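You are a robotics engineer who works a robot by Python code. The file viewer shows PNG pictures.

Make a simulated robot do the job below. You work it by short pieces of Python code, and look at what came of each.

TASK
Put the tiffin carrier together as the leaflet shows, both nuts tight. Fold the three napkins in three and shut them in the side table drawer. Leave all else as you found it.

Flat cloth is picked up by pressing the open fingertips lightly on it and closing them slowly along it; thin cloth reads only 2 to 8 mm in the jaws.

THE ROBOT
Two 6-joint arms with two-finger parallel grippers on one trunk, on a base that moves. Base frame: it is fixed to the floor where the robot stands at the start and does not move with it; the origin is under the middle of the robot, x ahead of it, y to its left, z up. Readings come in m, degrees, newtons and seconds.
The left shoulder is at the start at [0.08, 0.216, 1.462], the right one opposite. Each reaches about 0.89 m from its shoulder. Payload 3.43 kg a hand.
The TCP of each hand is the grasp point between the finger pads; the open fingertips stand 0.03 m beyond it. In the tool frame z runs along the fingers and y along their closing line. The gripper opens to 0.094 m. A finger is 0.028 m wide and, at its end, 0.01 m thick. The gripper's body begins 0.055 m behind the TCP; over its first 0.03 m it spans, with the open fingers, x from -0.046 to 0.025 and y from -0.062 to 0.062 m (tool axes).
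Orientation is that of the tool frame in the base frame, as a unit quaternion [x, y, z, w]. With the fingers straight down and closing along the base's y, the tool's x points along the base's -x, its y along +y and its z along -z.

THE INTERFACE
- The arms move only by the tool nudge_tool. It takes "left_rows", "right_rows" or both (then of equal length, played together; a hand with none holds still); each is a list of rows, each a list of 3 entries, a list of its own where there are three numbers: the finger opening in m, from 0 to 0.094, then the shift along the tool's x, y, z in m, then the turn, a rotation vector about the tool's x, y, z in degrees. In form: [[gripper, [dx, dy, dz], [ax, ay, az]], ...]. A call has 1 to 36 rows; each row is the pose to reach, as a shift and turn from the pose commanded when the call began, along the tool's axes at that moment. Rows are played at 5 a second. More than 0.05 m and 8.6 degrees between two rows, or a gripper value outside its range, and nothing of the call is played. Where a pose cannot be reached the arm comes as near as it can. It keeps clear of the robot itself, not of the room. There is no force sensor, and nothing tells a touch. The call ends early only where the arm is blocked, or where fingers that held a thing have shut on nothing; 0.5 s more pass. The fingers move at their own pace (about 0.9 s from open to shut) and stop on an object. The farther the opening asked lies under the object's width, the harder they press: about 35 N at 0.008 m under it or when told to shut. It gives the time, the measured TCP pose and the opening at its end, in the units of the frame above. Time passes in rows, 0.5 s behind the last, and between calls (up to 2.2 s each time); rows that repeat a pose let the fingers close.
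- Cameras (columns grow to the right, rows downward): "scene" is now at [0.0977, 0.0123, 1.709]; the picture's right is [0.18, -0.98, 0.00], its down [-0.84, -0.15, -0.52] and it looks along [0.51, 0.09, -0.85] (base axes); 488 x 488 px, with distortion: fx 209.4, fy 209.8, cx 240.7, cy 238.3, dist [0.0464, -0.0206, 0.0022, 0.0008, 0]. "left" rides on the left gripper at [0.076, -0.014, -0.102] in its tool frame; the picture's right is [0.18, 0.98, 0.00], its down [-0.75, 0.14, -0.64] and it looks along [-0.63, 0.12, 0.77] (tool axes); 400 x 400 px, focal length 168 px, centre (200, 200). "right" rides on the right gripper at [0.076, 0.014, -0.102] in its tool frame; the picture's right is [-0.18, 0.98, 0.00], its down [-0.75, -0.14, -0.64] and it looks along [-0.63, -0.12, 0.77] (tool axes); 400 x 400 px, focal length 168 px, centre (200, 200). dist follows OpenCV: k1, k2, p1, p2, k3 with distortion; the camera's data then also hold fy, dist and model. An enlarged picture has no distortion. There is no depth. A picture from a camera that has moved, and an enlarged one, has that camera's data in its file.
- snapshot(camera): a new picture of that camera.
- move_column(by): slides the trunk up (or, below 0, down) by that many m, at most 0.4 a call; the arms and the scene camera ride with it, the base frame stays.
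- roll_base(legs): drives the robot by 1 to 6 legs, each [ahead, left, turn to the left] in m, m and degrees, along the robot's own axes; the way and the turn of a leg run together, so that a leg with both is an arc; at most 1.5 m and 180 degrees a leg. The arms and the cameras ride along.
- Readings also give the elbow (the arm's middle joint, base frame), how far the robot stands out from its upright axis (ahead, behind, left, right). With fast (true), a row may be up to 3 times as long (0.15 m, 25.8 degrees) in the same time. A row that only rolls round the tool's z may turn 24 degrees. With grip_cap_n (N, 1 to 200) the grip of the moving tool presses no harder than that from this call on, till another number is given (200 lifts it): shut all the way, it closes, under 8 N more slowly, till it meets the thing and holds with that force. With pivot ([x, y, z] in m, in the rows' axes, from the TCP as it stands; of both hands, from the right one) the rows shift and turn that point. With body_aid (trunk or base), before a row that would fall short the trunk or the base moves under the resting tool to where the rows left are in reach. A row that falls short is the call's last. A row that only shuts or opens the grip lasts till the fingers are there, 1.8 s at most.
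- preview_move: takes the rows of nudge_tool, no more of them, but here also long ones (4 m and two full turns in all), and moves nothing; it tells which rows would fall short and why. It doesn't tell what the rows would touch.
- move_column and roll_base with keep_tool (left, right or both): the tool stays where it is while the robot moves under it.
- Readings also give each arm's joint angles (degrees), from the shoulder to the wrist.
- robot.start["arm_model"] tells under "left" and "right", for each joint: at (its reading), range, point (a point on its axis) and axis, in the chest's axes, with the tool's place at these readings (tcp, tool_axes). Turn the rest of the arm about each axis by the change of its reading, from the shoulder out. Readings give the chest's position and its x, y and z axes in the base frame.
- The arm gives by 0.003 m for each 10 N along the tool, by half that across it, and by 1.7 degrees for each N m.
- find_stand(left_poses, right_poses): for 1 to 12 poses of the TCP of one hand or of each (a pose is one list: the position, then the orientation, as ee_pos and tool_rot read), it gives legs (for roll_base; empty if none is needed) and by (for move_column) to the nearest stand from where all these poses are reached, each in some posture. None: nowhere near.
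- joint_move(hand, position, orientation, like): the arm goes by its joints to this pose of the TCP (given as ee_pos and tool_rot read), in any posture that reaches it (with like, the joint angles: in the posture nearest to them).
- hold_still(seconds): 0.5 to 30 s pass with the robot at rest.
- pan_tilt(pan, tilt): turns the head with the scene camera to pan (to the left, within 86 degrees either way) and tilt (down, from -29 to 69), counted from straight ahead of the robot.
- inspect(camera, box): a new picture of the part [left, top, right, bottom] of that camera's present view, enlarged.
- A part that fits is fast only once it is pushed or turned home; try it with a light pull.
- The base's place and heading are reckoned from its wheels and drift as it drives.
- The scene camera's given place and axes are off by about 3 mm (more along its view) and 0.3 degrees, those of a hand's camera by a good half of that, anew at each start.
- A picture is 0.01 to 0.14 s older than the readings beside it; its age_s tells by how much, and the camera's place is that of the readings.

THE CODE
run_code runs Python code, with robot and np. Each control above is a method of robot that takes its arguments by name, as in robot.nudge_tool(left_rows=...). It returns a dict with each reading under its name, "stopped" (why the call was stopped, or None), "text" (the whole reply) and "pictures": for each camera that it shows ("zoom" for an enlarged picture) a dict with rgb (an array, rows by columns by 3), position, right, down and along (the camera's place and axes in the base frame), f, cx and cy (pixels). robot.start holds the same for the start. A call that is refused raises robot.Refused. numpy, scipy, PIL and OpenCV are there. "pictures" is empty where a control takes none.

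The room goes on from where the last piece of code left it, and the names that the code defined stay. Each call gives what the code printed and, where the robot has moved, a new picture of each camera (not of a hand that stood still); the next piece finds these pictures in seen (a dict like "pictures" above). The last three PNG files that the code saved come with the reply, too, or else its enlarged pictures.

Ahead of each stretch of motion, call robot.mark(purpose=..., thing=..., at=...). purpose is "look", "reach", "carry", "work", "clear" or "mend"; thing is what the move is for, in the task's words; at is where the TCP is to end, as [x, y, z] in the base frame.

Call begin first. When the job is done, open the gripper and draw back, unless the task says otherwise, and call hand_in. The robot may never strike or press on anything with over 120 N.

Request:
begin()

```text
The code runs in /workdir/runs/start0.
t: 0.0
left_ee_pos: [0.4082, 0.2962, 0.862]
left_tool_rot: [0.0, 1.0, 0.0, 0.0]
left_gripper_width: 0.094
left_joint angles: [13.8, -2.8, 0.0, 93.9, 0.0, -91.1, -13.8]
left_elbow: [0.099, 0.22, 1.098]
right_ee_pos: [0.532, -0.1508, 0.923]
right_tool_rot: [0.0, 1.0, 0.0, 0.0]
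right_gripper_width: 0.094
right_joint angles: [-8.2, 16.2, 0.0, 81.2, 0.0, -97.4, 8.2]
right_elbow: [0.215, -0.196, 1.124]
trunk travel left (down, up): [-0.793, 0.047]
robot x, y, heading: [-0.0003, -0.0041, 0.1]
stands out: [0.58, 0.33, 0.36, 0.3]
chest position: [0.0003, -0.0, 1.4616]
chest axes: [[1.0, 0.0, -0.0002], [0.0, 1.0, 0.0], [0.0002, 0.0, 1.0]]
head pan, tilt: [10.3, 58.4]
at 0 s; pictures: scene, right, left
```

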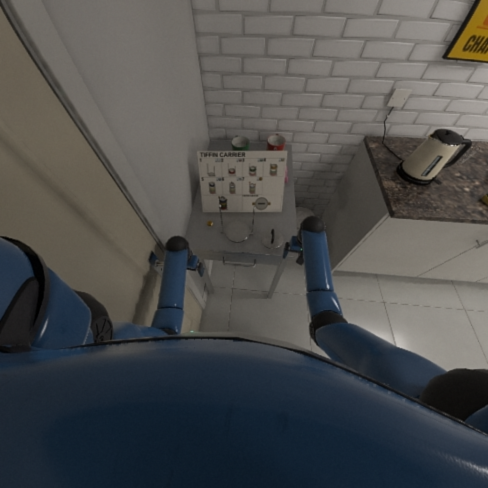

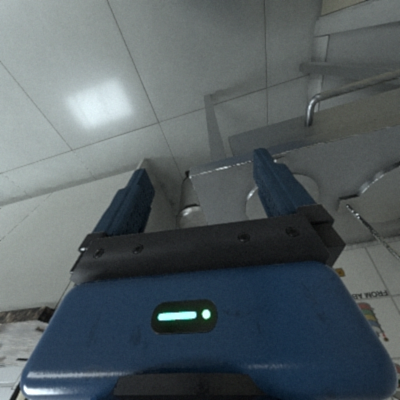

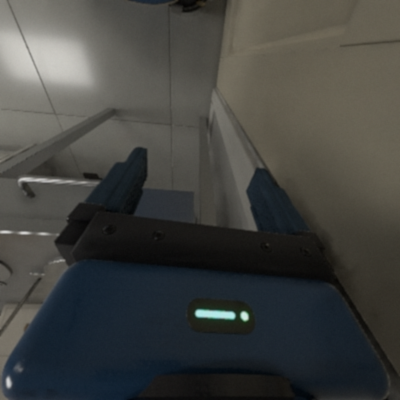

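```python
from PIL import Image
print(robot.start.keys())
print(robot.start['arm_model'])
r=robot.inspect(camera='scene',box=[180,130,310,260])
print(r['text']); print(r['pictures']['zoom']['rgb'].shape)
Image.fromarray(r['pictures']['zoom']['rgb']).save('a.png')
r=robot.inspect(camera='scene',box=[198,140,288,220])
Image.fromarray(r['pictures']['zoom']['rgb']).save('b.png')
r=robot.inspect(camera='scene',box=[190,195,300,305])
Image.fromarray(r['pictures']['zoom']['rgb']).save('c.png')
```

```text
dict_keys(['stopped', 'text', 't', 'left_ee_pos', 'left_tool_rot', 'left_gripper_width', 'left_joint angles', 'left_elbow', 'right_ee_pos', 'right_tool_rot', 'right_gripper_width', 'right_joint angles', 'right_elbow', 'trunk travel left (down, up)', 'robot x, y, heading', 'stands out', 'chest position', 'chest axes', 'head pan, tilt', 'pictures', 'arm_model'])
{'left': {'at': [13.81, -2.76, 0.0, 93.9, 0.02, -91.14, -13.78], 'range': [[-107.0, 107.0], [-66.0, 124.0], [0.0, 0.0], [2.0, 147.0], [-164.0, 164.0], [-115.0, 115.0], [-172.0, 172.0]], 'point': [[0.0797, 0.2156, 0.1021], [0.0797, 0.2156, 0.0002], [0.0747, 0.2143, -0.1084], [0.0988, 0.2203, -0.3636], [0.1982, 0.2447, -0.3985], [0.4078, 0.2962, -0.3942], [0.4078, 0.2962, -0.4642]], 'axis': [[-0.0002, 0.0, 1.0], [0.2387, -0.9711, 0.0], [0.0, 0.0, 0.0], [0.2387, -0.9711, 0.0], [-0.9709, -0.2386, -0.0202], [0.2386, -0.9711, 0.0004], [-0.0003, 0.0003, 1.0]], 'slides': [False, False, False, False, False, False, False], 'tcp': [0.4079, 0.2961, -0.5992], 'tool_axes': [[-1.0, -0.0006, -0.0003], [-0.0006, 1.0, -0.0003], [0.0003, -0.0003, -1.0]]}, 'right': {'at': [-8.16, 16.2, 0.0, 81.21, 0.0, -97.38, 8.16], 'range': [[-107.0, 107.0], [-66.0, 124.0], [0.0, 0.0], [2.0, 147.0], [-164.0, 164.0], [-115.0, 115.0], [-172.0, 172.0]], 'point':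 [[0.0797, -0.2157, 0.1021], [0.0797, -0.2157, 0.0002], [0.1098, -0.2114, -0.1042], [0.2151, -0.1963, -0.3375], [0.3195, -0.1813, -0.3611], [0.5315, -0.1509, -0.3332], [0.5316, -0.1509, -0.4032]], 'axis': [[0.0002, 0.0, -1.0], [0.142, -0.9899, 0.0], [0.0, 0.0, 0.0], [0.142, -0.9899, 0.0], [0.9816, 0.1408, 0.1291], [0.142, -0.9899, 0.0], [0.0008, 0.0001, -1.0]], 'slides': [False, False, False, False, False, False, False], 'tcp': [0.5317, -0.1508, -0.5382], 'tool_axes': [[-1.0, -0.0001, -0.0008], [-0.0001, 1.0, 0.0001], [0.0008, 0.0001, -1.0]]}}
3.77 times; it has an f, cx and cy of its own
(488, 488, 3)
at 0 s; pictures: a.png, b.png, c.png
```

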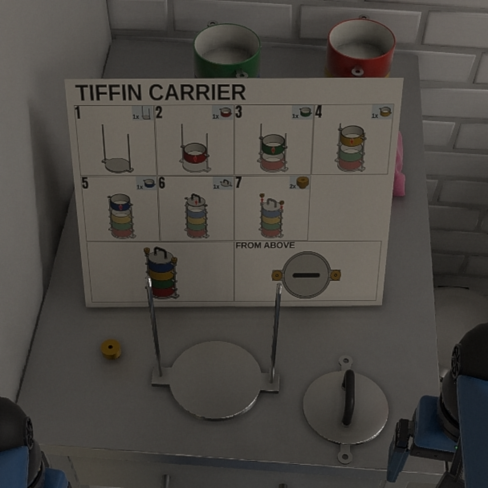

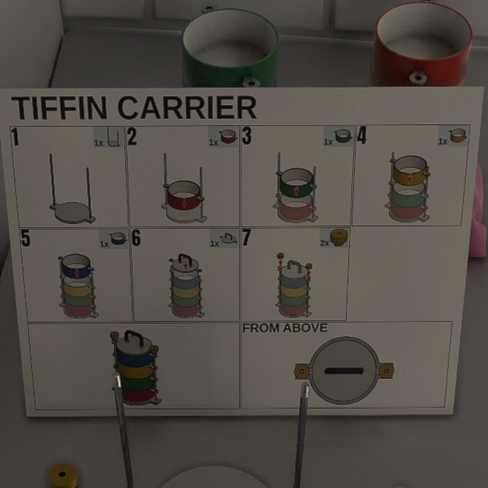

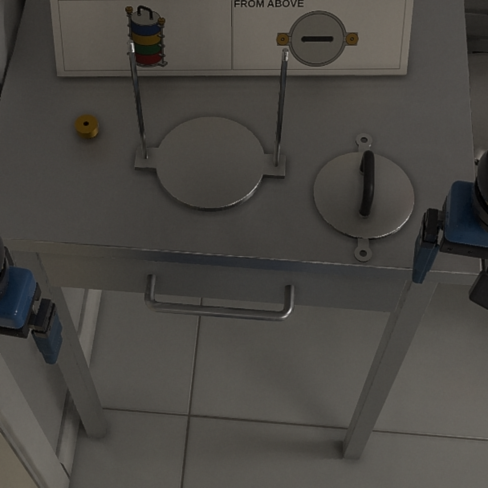

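```python
def up(im,k=2): 
    return Image.fromarray(im).resize((int(im.shape[1]*k),int(im.shape[0]*k)),Image.LANCZOS)
def z(cam,box,name=None,k=2,g=1.0):
    r=robot.inspect(camera=cam,box=box); p=r['pictures']['zoom']
    if name:
        im=np.clip(255*(p['rgb']/255.)**g,0,255).astype(np.uint8)
        up(im,k).save(name)
    return p
z('scene',[200,155,246,201],'a.png',g=0.6)
z('scene',[240,150,290,200],'b.png',g=0.6)
p=z('scene',[210,175,280,245],'c.png',g=0.6)
print({k:v for k,v in p.items() if k!='rgb'})
print({k:v for k,v in robot.start['pictures']['scene'].items() if k!='rgb'})
```

```text
{'position': array([0.0977, 0.0123, 1.709 ]), 'right': array([ 0.1793, -0.9838,  0.    ]), 'down': array([-0.8383, -0.1528, -0.5233]), 'along': array([ 0.5148,  0.0938, -0.8521]), 'f': 1461.9, 'cx': 213.8, 'cy': 440.5, 'age_s': 0.028}
{'position': array([0.0977, 0.0123, 1.709 ]), 'right': array([ 0.1793, -0.9838,  0.    ]), 'down': array([-0.8383, -0.1528, -0.5233]), 'along': array([ 0.5148,  0.0938, -0.8521]), 'f': 209.4, 'cx': 240.7, 'cy': 238.3, 'fy': 209.8, 'dist': array([ 0.0464, -0.0206,  0.0022,  0.0008,  0.    ]), 'model': 'radial', 'age_s': 0.028}
at 0 s; pictures: a.png, b.png, c.png
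```

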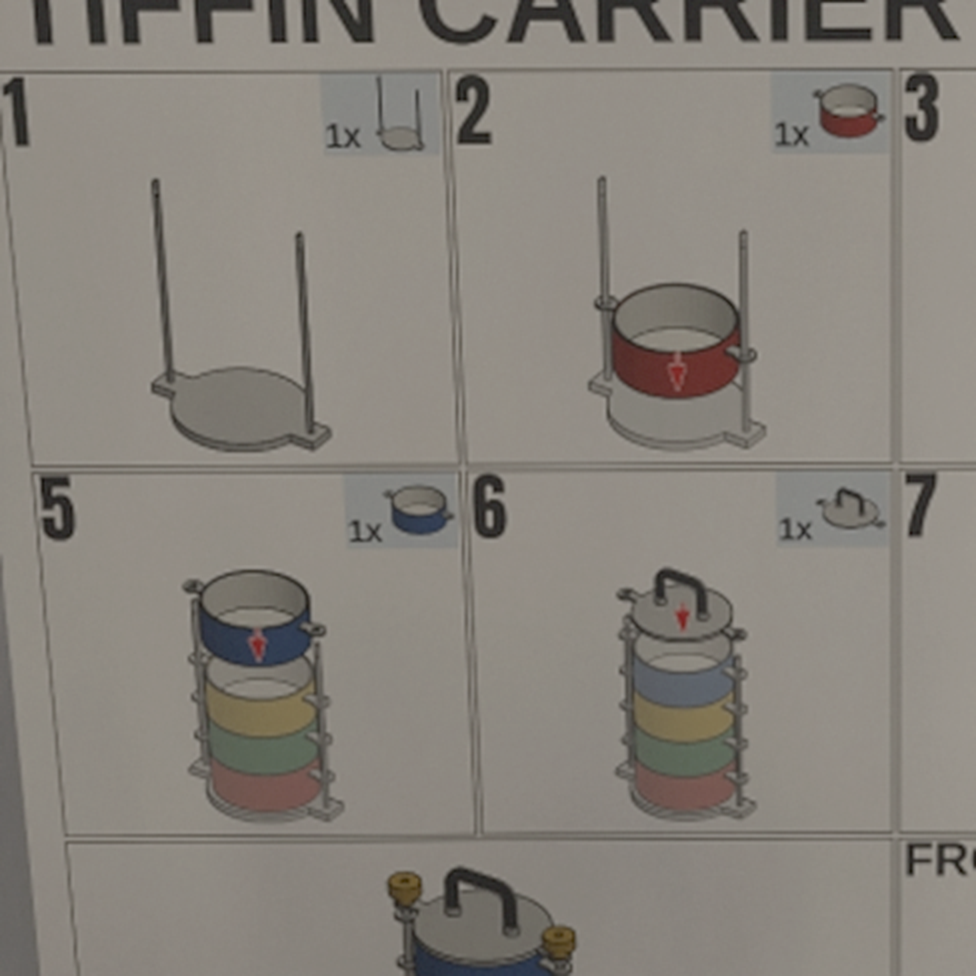

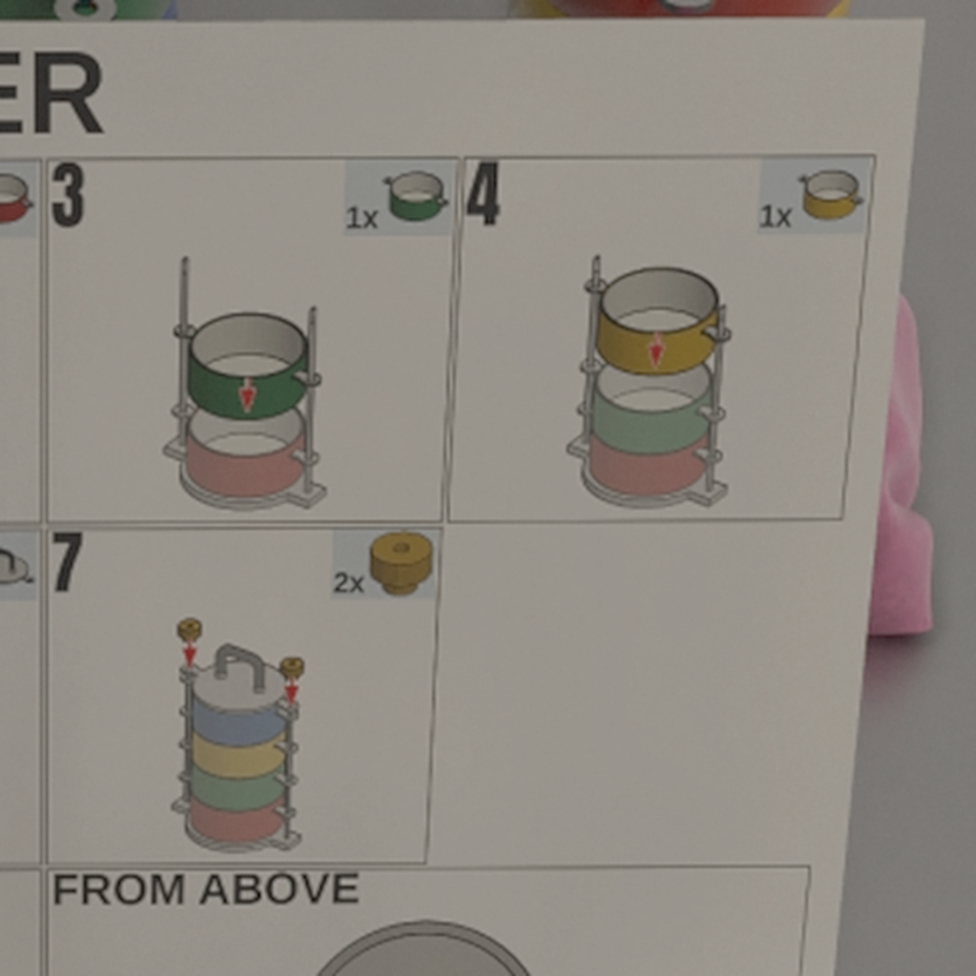

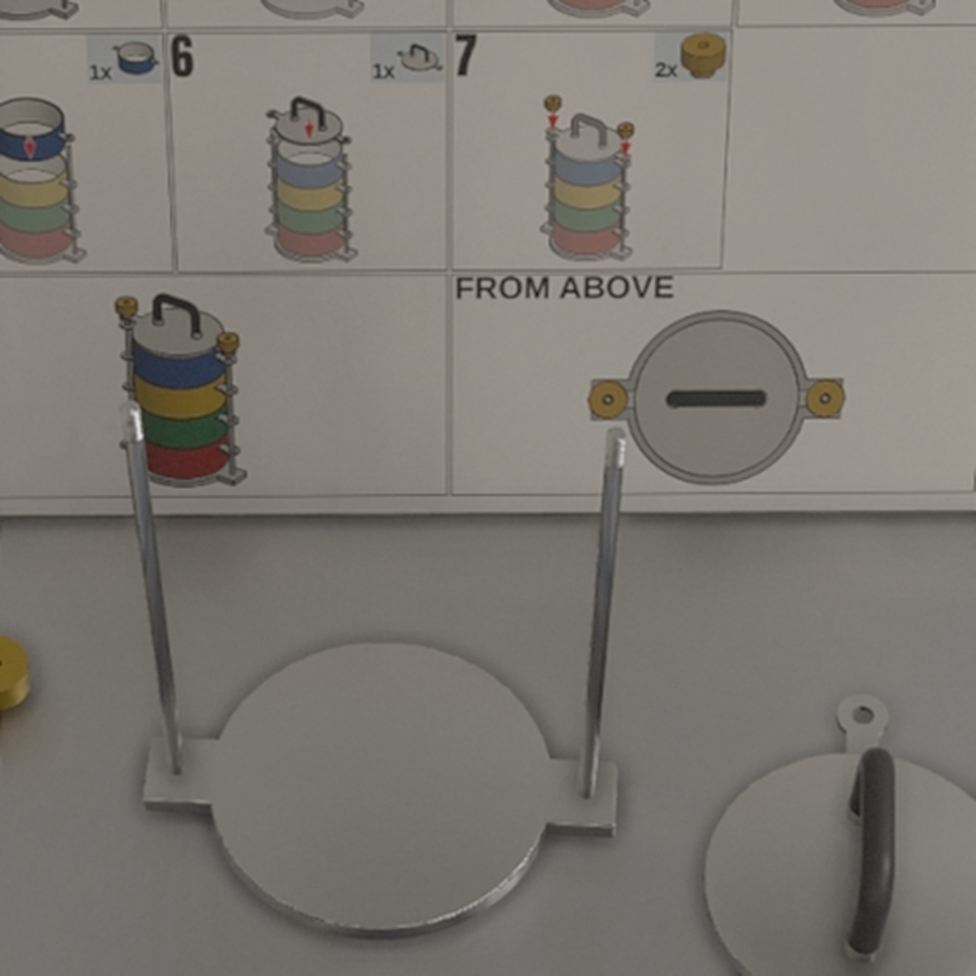

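```python
z('scene',[0,0,488,488],'a.png',g=0.6)
z('scene',[215,115,305,205],'b.png',g=0.6)
z('scene',[330,90,488,248],'c.png',g=0.6)
```

```text
at 0 s; pictures: a.png, b.png, c.png
```

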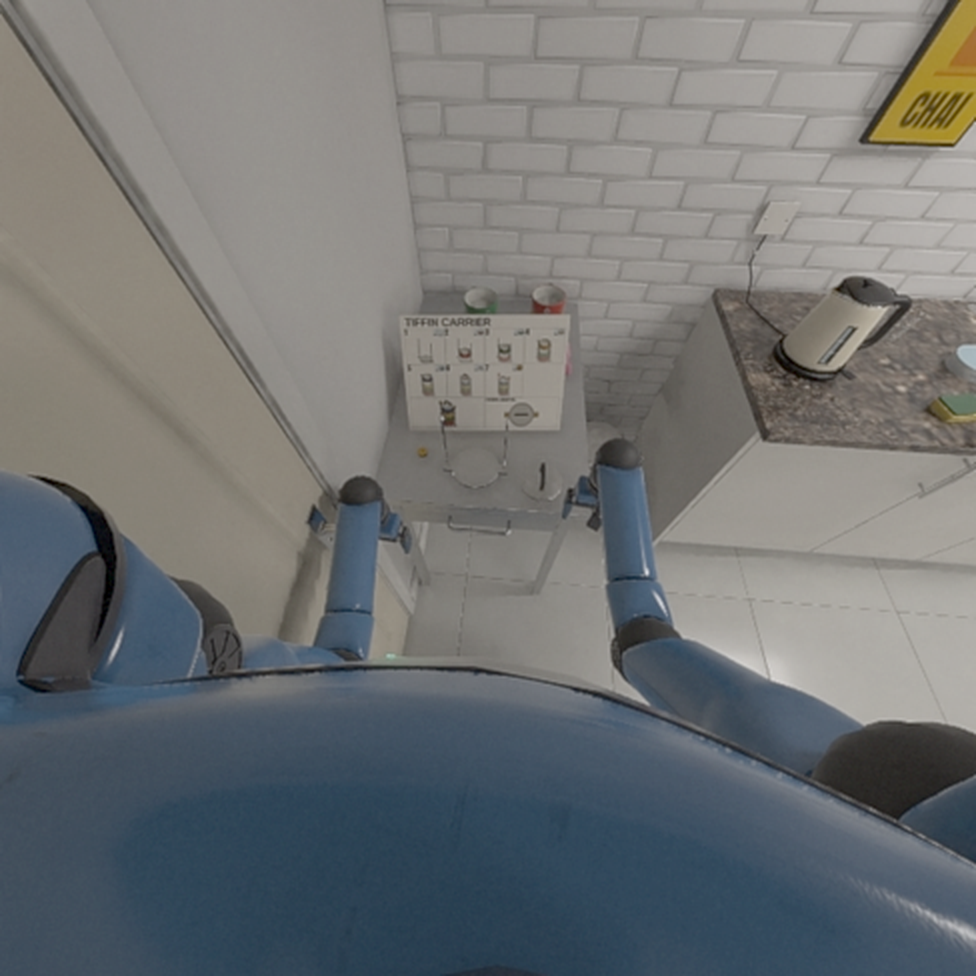

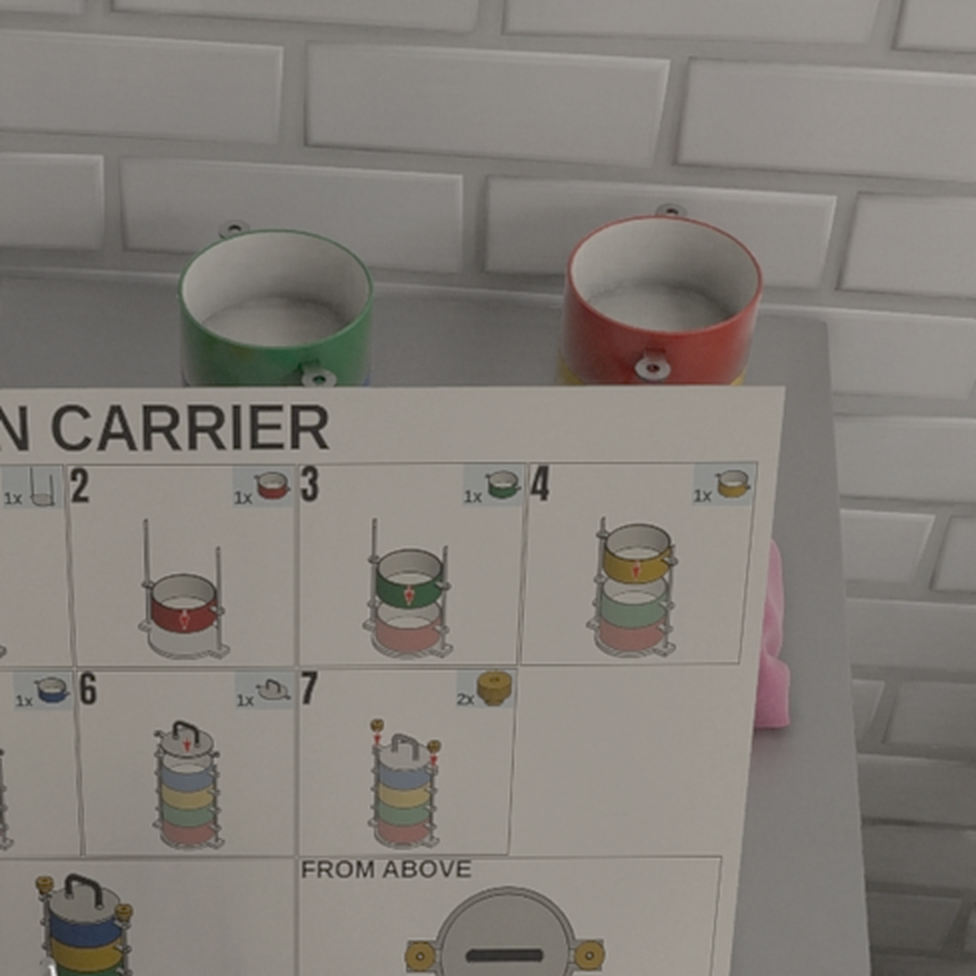

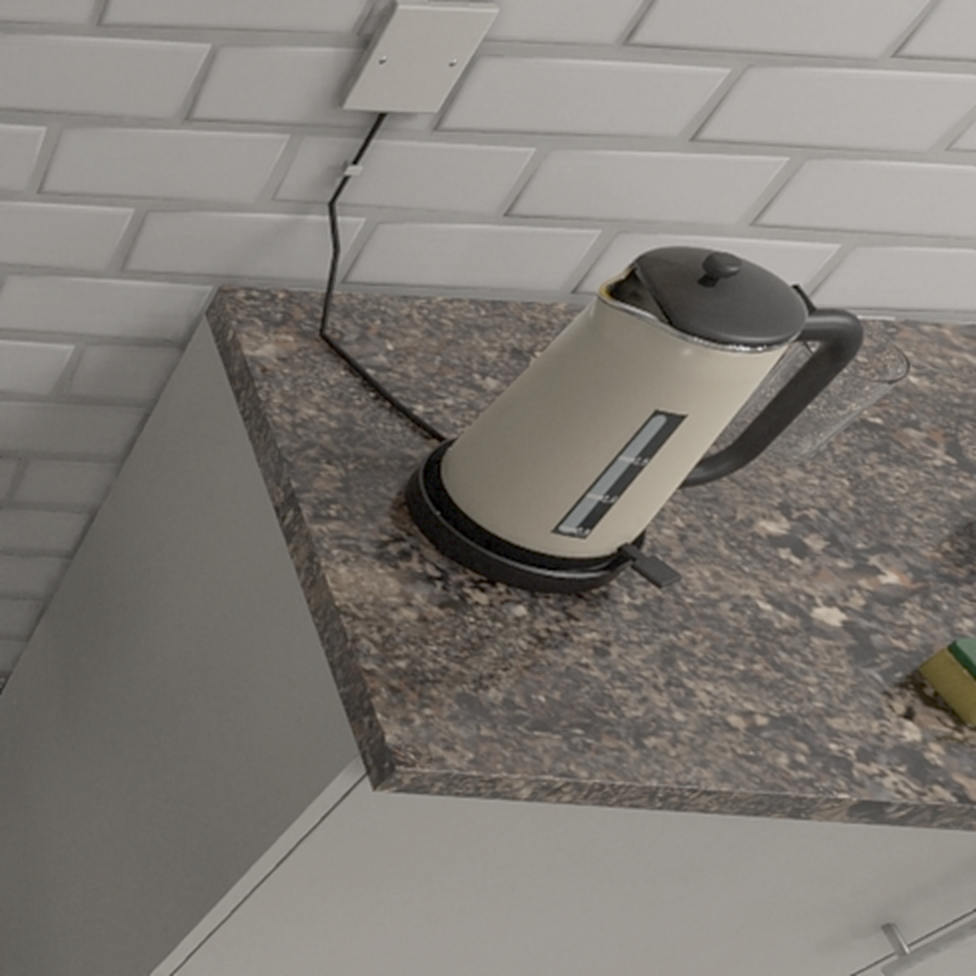

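```python
import pickle, cv2
from scipy.spatial.transform import Rotation as R
P0={}
P0['full']=robot.snapshot(camera='scene')['pictures']['scene']
P0['tins']=z('scene',[215,115,305,205])
P0['front']=z('scene',[190,195,300,305])
P0['base']=z('scene',[210,175,280,245])
P0['all']=z('scene',[180,130,310,260])
robot.mark(purpose='look',thing='napkins',at=[0.532,-0.151,0.923])
r=robot.pan_tilt(pan=-60,tilt=35)
print(r['text'])
z('scene',[0,0,488,488],'a.png',g=0.7)
```

```text
t: 1.8
left_ee_pos: [0.4082, 0.2962, 0.862]
left_tool_rot: [0.0, 1.0, 0.0, 0.0]
left_gripper_width: 0.094
left_joint angles: [13.8, -2.8, 0.0, 93.9, 0.0, -91.1, -13.8]
left_elbow: [0.099, 0.22, 1.098]
right_ee_pos: [0.532, -0.1508, 0.923]
right_tool_rot: [0.0, 1.0, 0.0, 0.0]
right_gripper_width: 0.094
right_joint angles: [-8.2, 16.2, 0.0, 81.2, 0.0, -97.4, 8.2]
right_elbow: [0.215, -0.196, 1.124]
trunk travel left (down, up): [-0.793, 0.047]
robot x, y, heading: [-0.0003, -0.0041, 0.1]
stands out: [0.58, 0.33, 0.36, 0.3]
chest position: [0.0003, -0.0, 1.4616]
chest axes: [[1.0, 0.0, -0.0002], [0.0, 1.0, 0.0], [0.0002, 0.0, 1.0]]
head pan, tilt: [-60.0, 34.9]
at 2 s; pictures: scene, a.png
```

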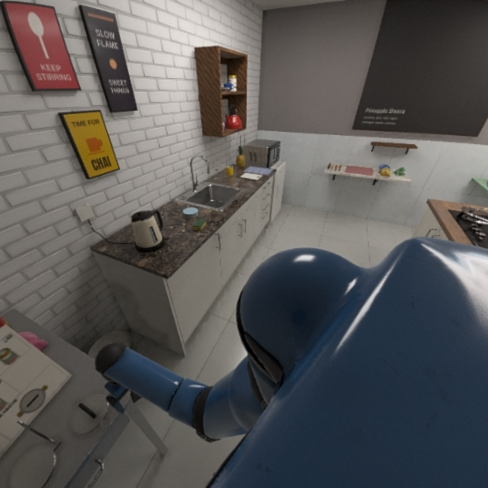

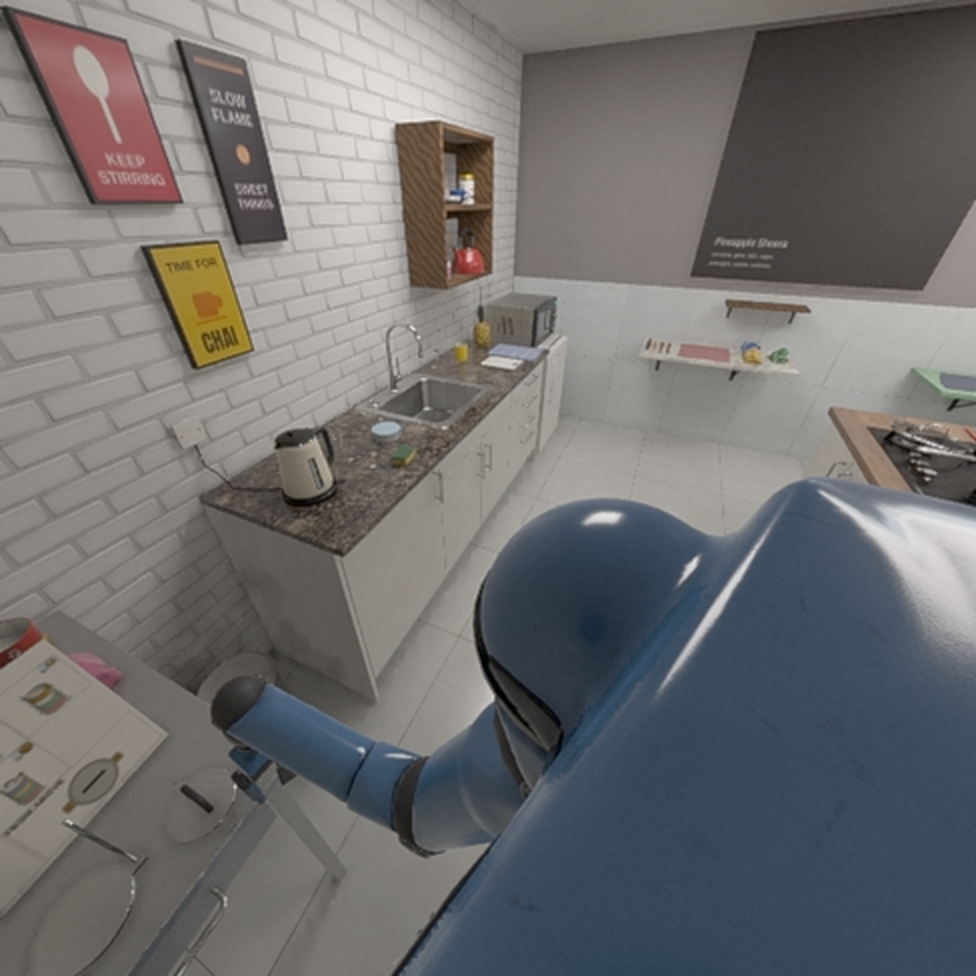

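```python
P1={}
P1['full']=robot.snapshot(camera='scene')['pictures']['scene']
P1['a']=z('scene',[215,130,295,210],'a.png',g=0.8)
P1['b']=z('scene',[315,120,415,220],'b.png',g=0.8)
P1['c']=z('scene',[400,165,488,253],'c.png',g=0.8)
```

```text
at 2 s; pictures: a.png, b.png, c.png
```

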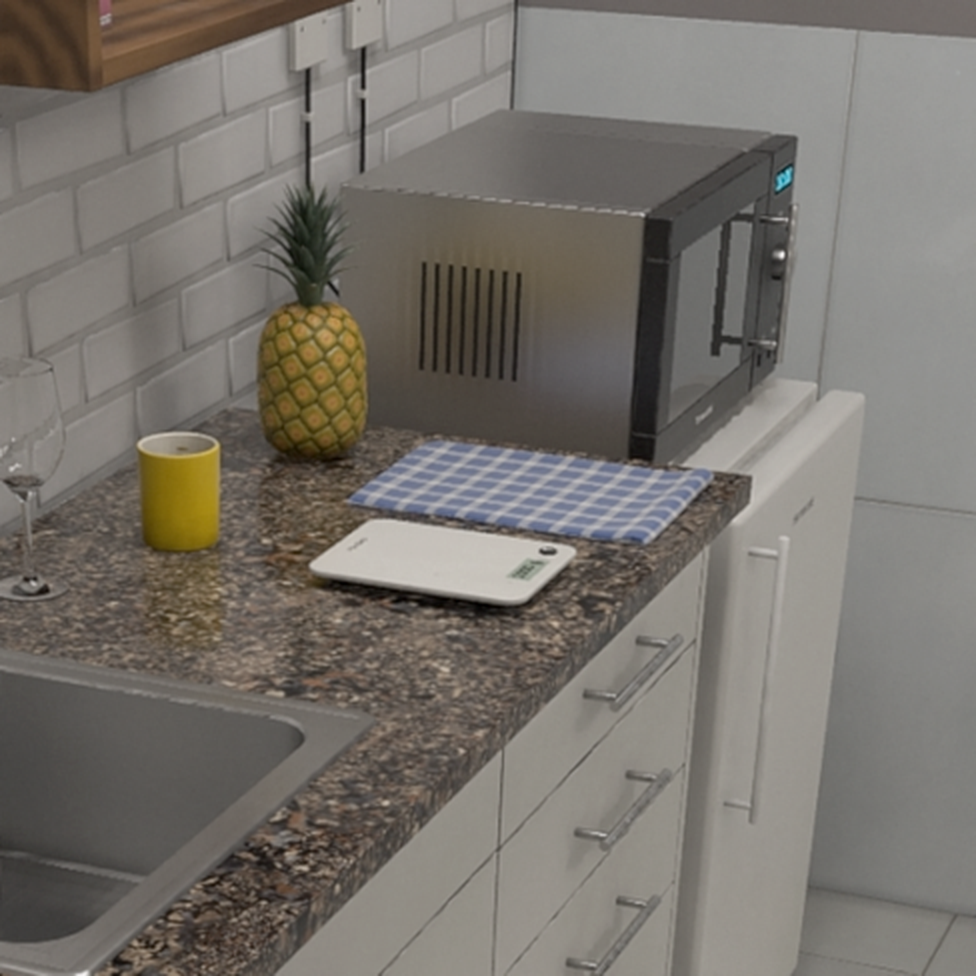

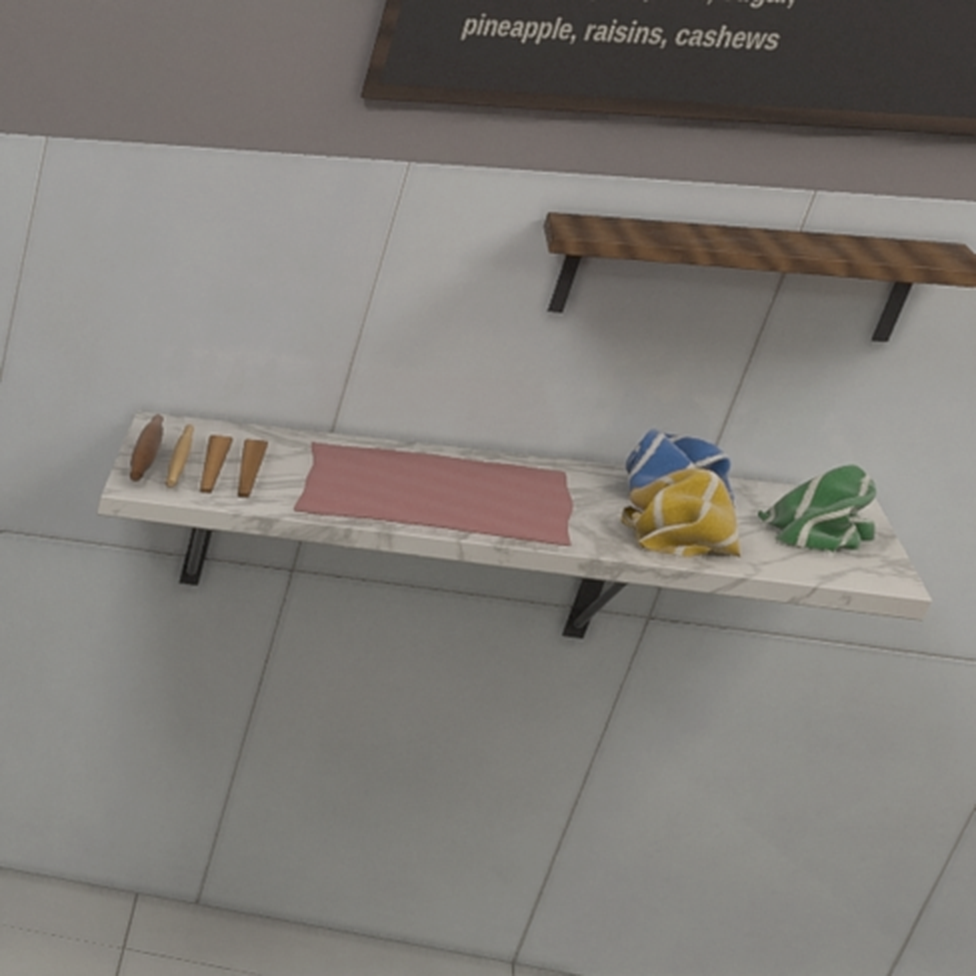

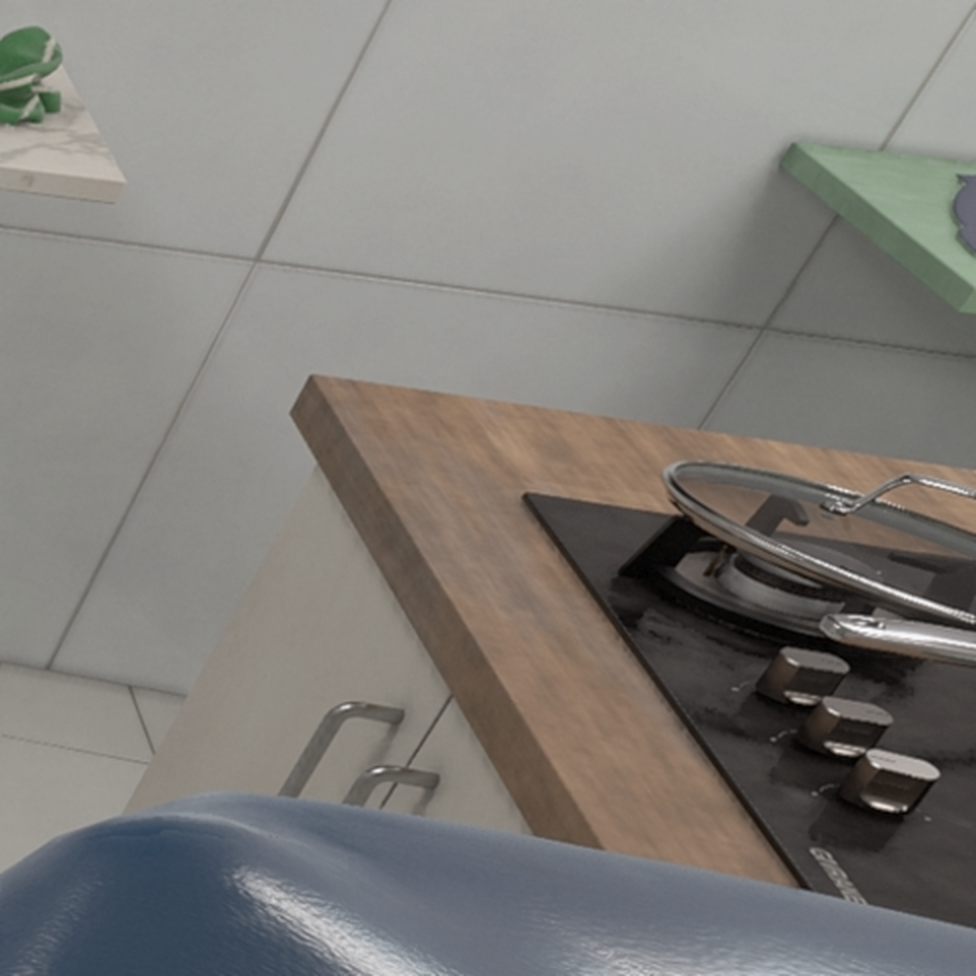

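```python
r=robot.pan_tilt(pan=-86,tilt=20)
P2={}
P2['full']=r['pictures']['scene']
z('scene',[0,0,488,488],'a.png',g=0.7)
```

```text
Traceback (most recent call last):
  File "code6", line 4, in <module>
    P2['full']=r['pictures']['scene']
               ~~~~~~~~~~~~~^^^^^^^^^
KeyError: 'scene'
at 3 s; pictures: scene
```

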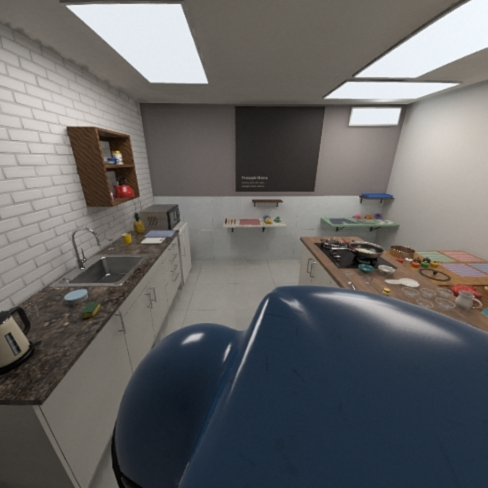

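```python
P2['full']=seen['scene']
P2['a']=z('scene',[315,175,405,265],'a.png',g=0.8)
P2['b']=z('scene',[378,220,488,330],'b.png',g=0.8)
P2['c']=z('scene',[215,180,295,260],'c.png',g=0.8)
```

```text
at 3 s; pictures: a.png, b.png, c.png
```

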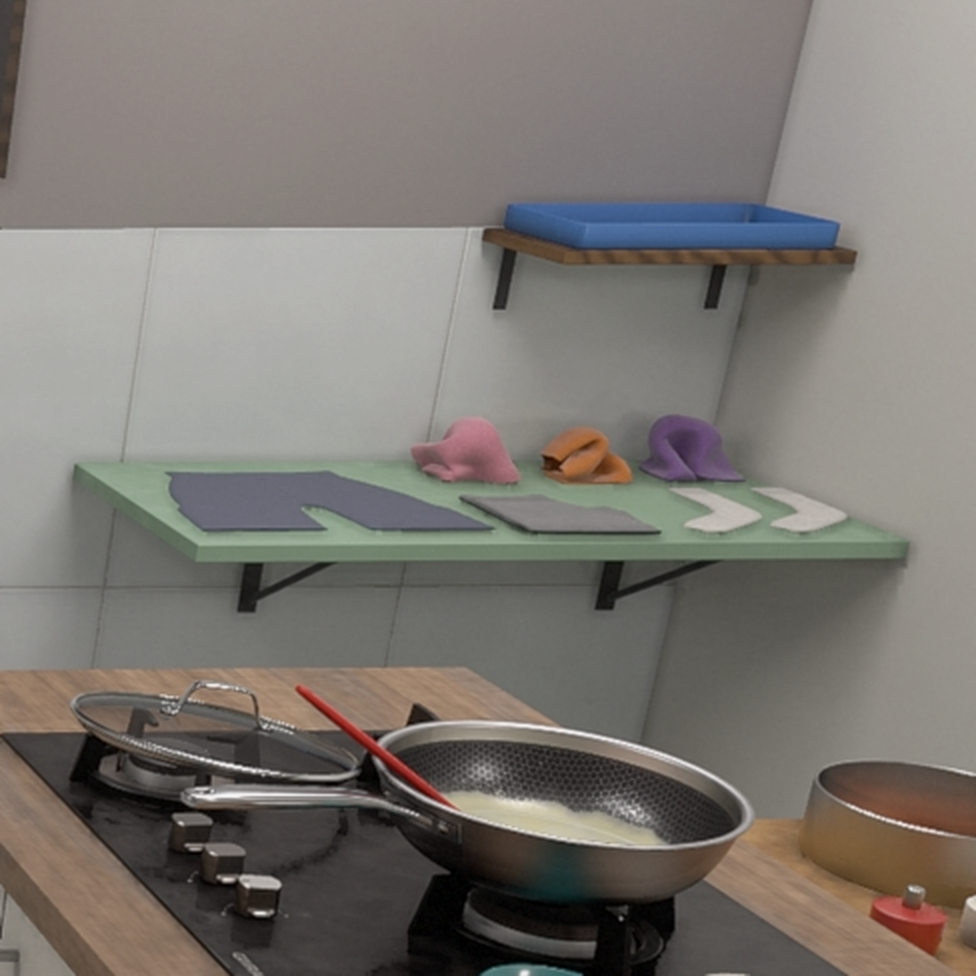

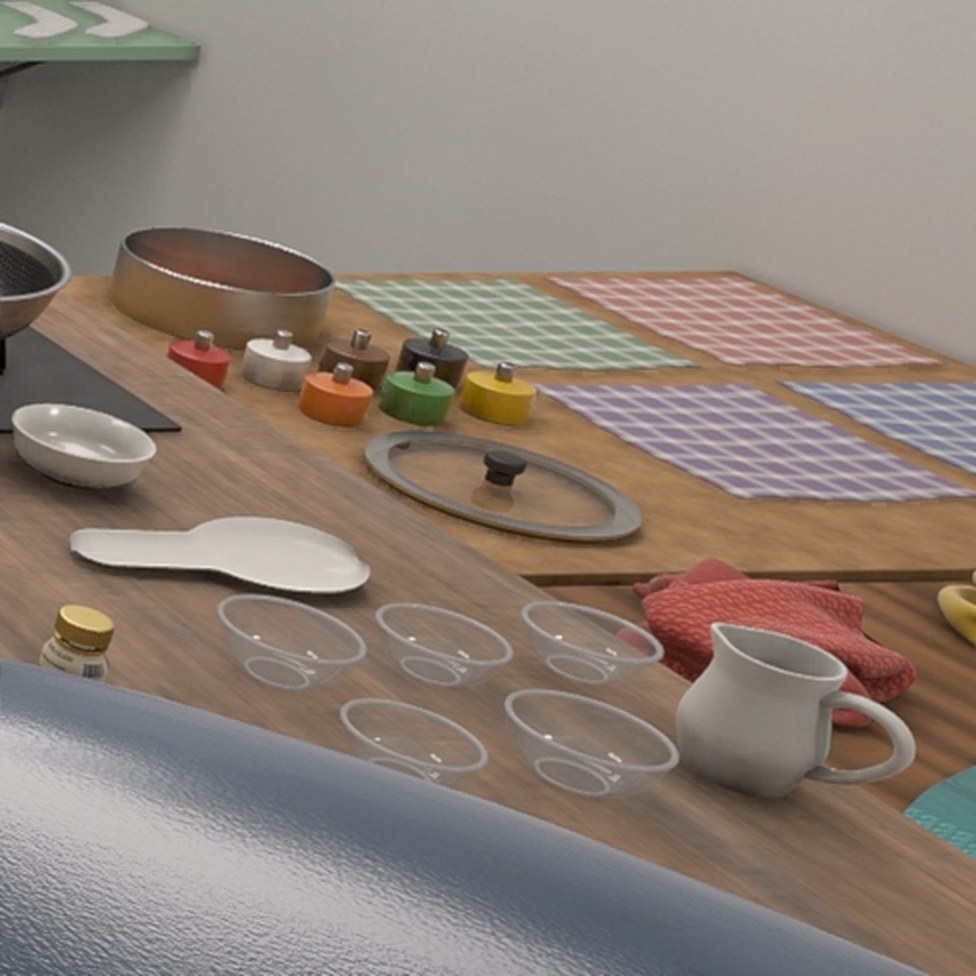

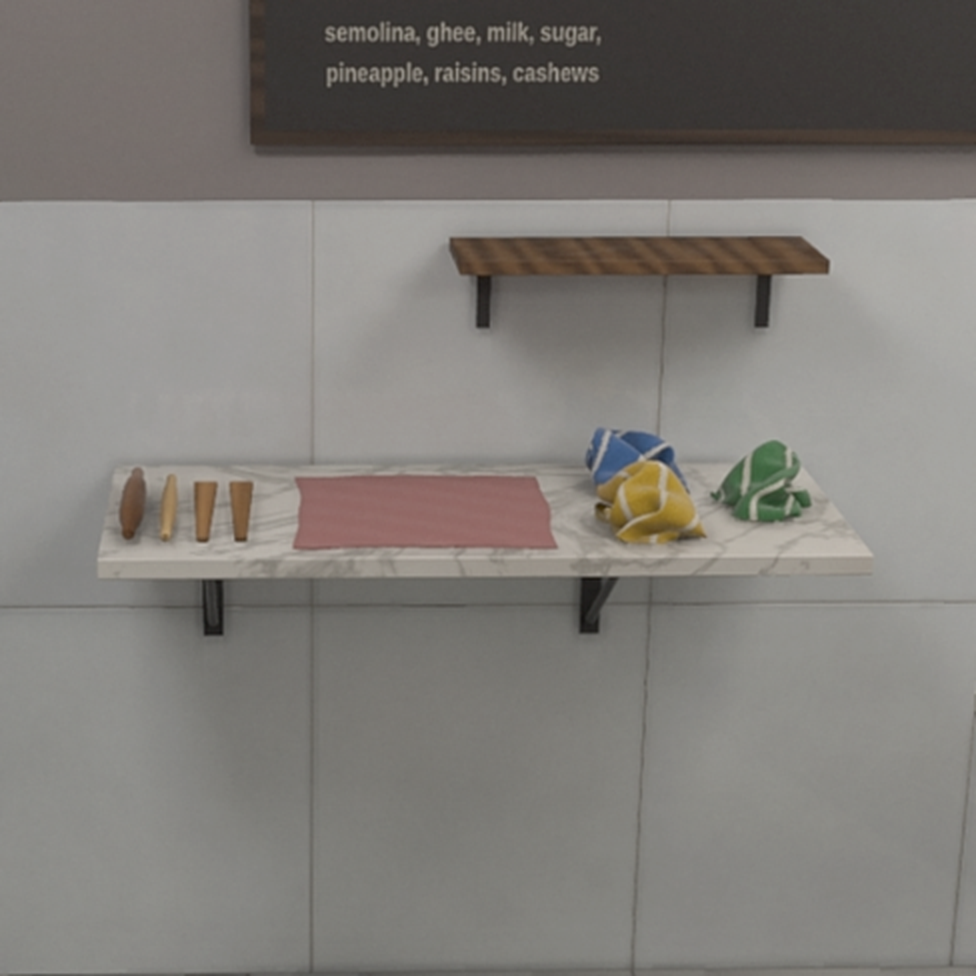

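```python
np.set_printoptions(precision=4,suppress=True,linewidth=150)
def ray(p,u,v,k=1):
    # u,v in a picture shown k times enlarged
    u=(u+0.5)/k-0.5; v=(v+0.5)/k-0.5
    fy=p.get('fy',p['f'])
    if p.get('dist') is not None and np.any(p.get('dist')):
        K=np.array([[p['f'],0,p['cx']],[0,fy,p['cy']],[0,0,1.]])
        x,y=cv2.undistortPoints(np.array([[[u,v]]],float),K,np.array(p['dist'],float))[0,0]
    else:
        x=(u-p['cx'])/p['f']; y=(v-p['cy'])/fy
    d=np.array(p['along'])+x*np.array(p['right'])+y*np.array(p['down'])
    return np.array(p['position'],float),d/np.linalg.norm(d)
def onz(p,u,v,zz,k=1):
    o,d=ray(p,u,v,k); return o+d*(zz-o[2])/d[2]
def onax(p,u,v,ax,val,k=1):
    o,d=ray(p,u,v,k); return o+d*(val-o[ax])/d[ax]
def tri(rs):
    A=np.zeros((3,3));b=np.zeros(3)
    for o,d in rs:
        M=np.eye(3)-np.outer(d,d);A+=M;b+=M@o
    X=np.linalg.solve(A,b)
    return X,[float(np.linalg.norm(np.cross(X-o,d))) for o,d in rs]
def proj(p,X,k=1):
    X=np.atleast_2d(np.array(X,float))-np.array(p['position'])
    c=np.stack([X@np.array(p['right']),X@np.array(p['down']),X@np.array(p['along'])],1)
    x=c[:,0]/c[:,2];y=c[:,1]/c[:,2]
    if p.get('dist') is not None and np.any(p.get('dist')):
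        k1,k2,p1,p2,k3=p['dist'];r2=x*x+y*y;s=1+k1*r2+k2*r2*r2+k3*r2**3
        x,y=x*s+2*p1*x*y+p2*(r2+2*x*x),y*s+p1*(r2+2*y*y)+2*p2*x*y
    uv=np.stack([p['f']*x+p['cx'],p.get('fy',p['f'])*y+p['cy']],1)
    return (uv+0.5)*k-0.5
f=P0['front']
print('legs',onz(f,351,458,0),onz(f,98,436,0))
for zz in (0.7,0.72,0.75,0.8):
    print(zz,onz(f,430,270,zz),onz(f,20,240,zz),onz(f,210,162,zz),onz(f,364,195,zz),onz(f,87,128,zz))
r=robot.pan_tilt(pan=10,tilt=55)
z('right',[200,80,400,280],'a.png',g=0.8)
z('left',[0,100,200,300],'b.png',g=0.8)
```

```text
legs [ 0.6109 -0.1286  0.    ] [0.5674 0.3374 0.    ]
0.7 [ 0.644  -0.1399  0.7   ] [0.5949 0.3597 0.7   ] [0.7499 0.151  0.7   ] [ 0.7357 -0.0505  0.7   ] [0.7737 0.3217 0.7   ]
0.72 [ 0.6332 -0.1369  0.72  ] [0.585  0.3528 0.72  ] [0.7369 0.1483 0.72  ] [ 0.723  -0.0493  0.72  ] [0.7603 0.3156 0.72  ]
0.75 [ 0.6169 -0.1323  0.75  ] [0.5702 0.3425 0.75  ] [0.7176 0.1442 0.75  ] [ 0.704  -0.0474  0.75  ] [0.7402 0.3064 0.75  ]
0.8 [ 0.5898 -0.1248  0.8   ] [0.5456 0.3252 0.8   ] [0.6852 0.1373 0.8   ] [ 0.6724 -0.0443  0.8   ] [0.7067 0.291  0.8   ]
at 5 s; pictures: scene, a.png, b.png
```

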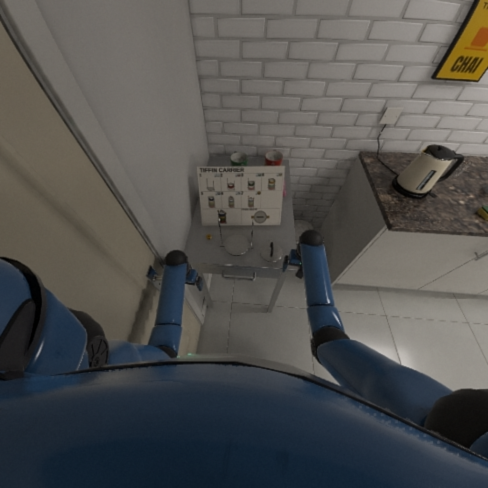

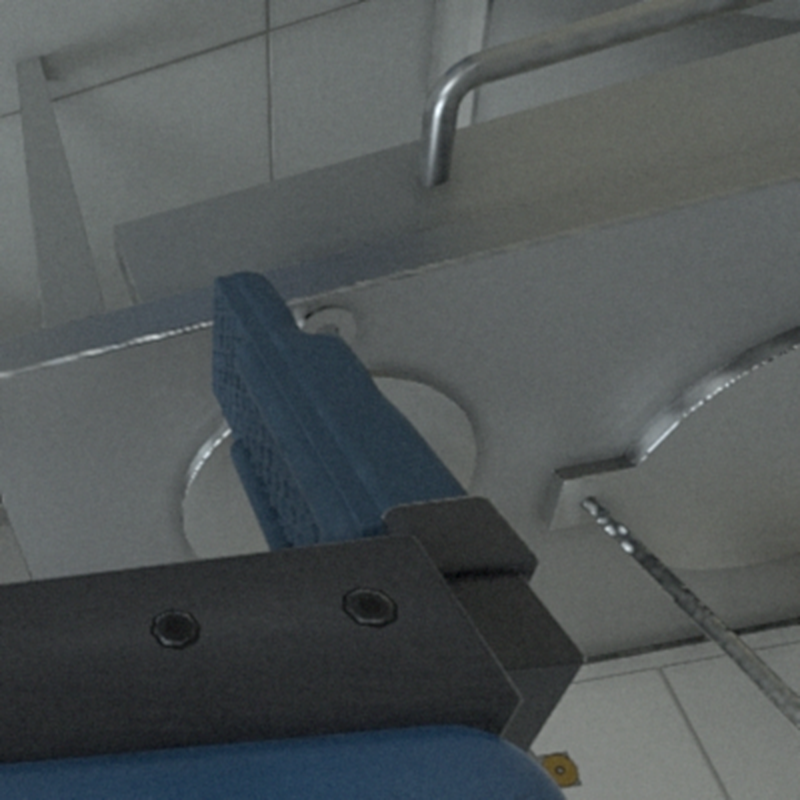

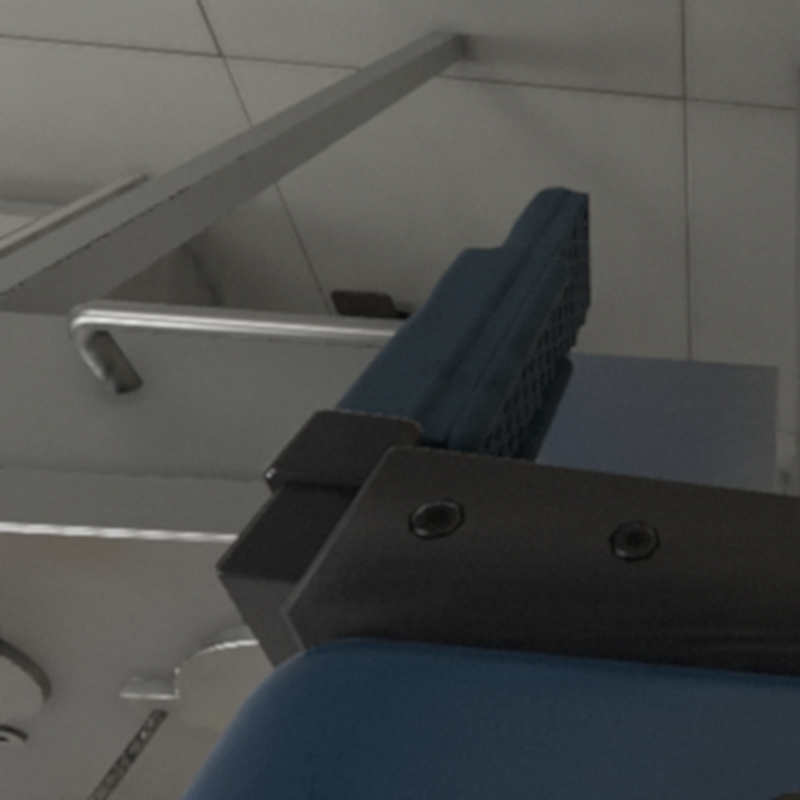

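```python
pr=z('right',[200,80,400,280])
pl=z('left',[0,100,200,300])
b=P0['base']
print('rod foot',tri([ray(pr,590,503,2),ray(b,589,797,2)]))
print('tab corner',tri([ray(pr,558,480,2),ray(b,615,829,2)]))
print('handle',tri([ray(pr,434,184,2),ray(f,289,287,1),ray(pl,128,388,2)]))
print('leg',tri([ray(pr,30,60,2),ray(f,349,458,1),ray(pl,445,32,2)]))
S1=z('scene',[185,140,305,260],'a.png',g=0.6)
S2=z('scene',[175,200,305,330],'b.png',g=0.6)
```

```text
rod foot (array([0.6739, 0.059 , 0.8286]), [0.0010132250104217125, 0.0010132250104217724])
tab corner (array([0.6655, 0.0482, 0.8226]), [0.0013911008224305947, 0.0013911008224304661])
handle (array([0.5728, 0.024 , 0.7333]), [0.0008652606326732246, 0.0016685620530932728, 0.0023788920444411388])
leg (array([ 0.6034, -0.1241,  0.0163]), [0.0007778067951971321, 0.001978364635812546, 0.002682932440692882])
at 5 s; pictures: a.png, b.png
```

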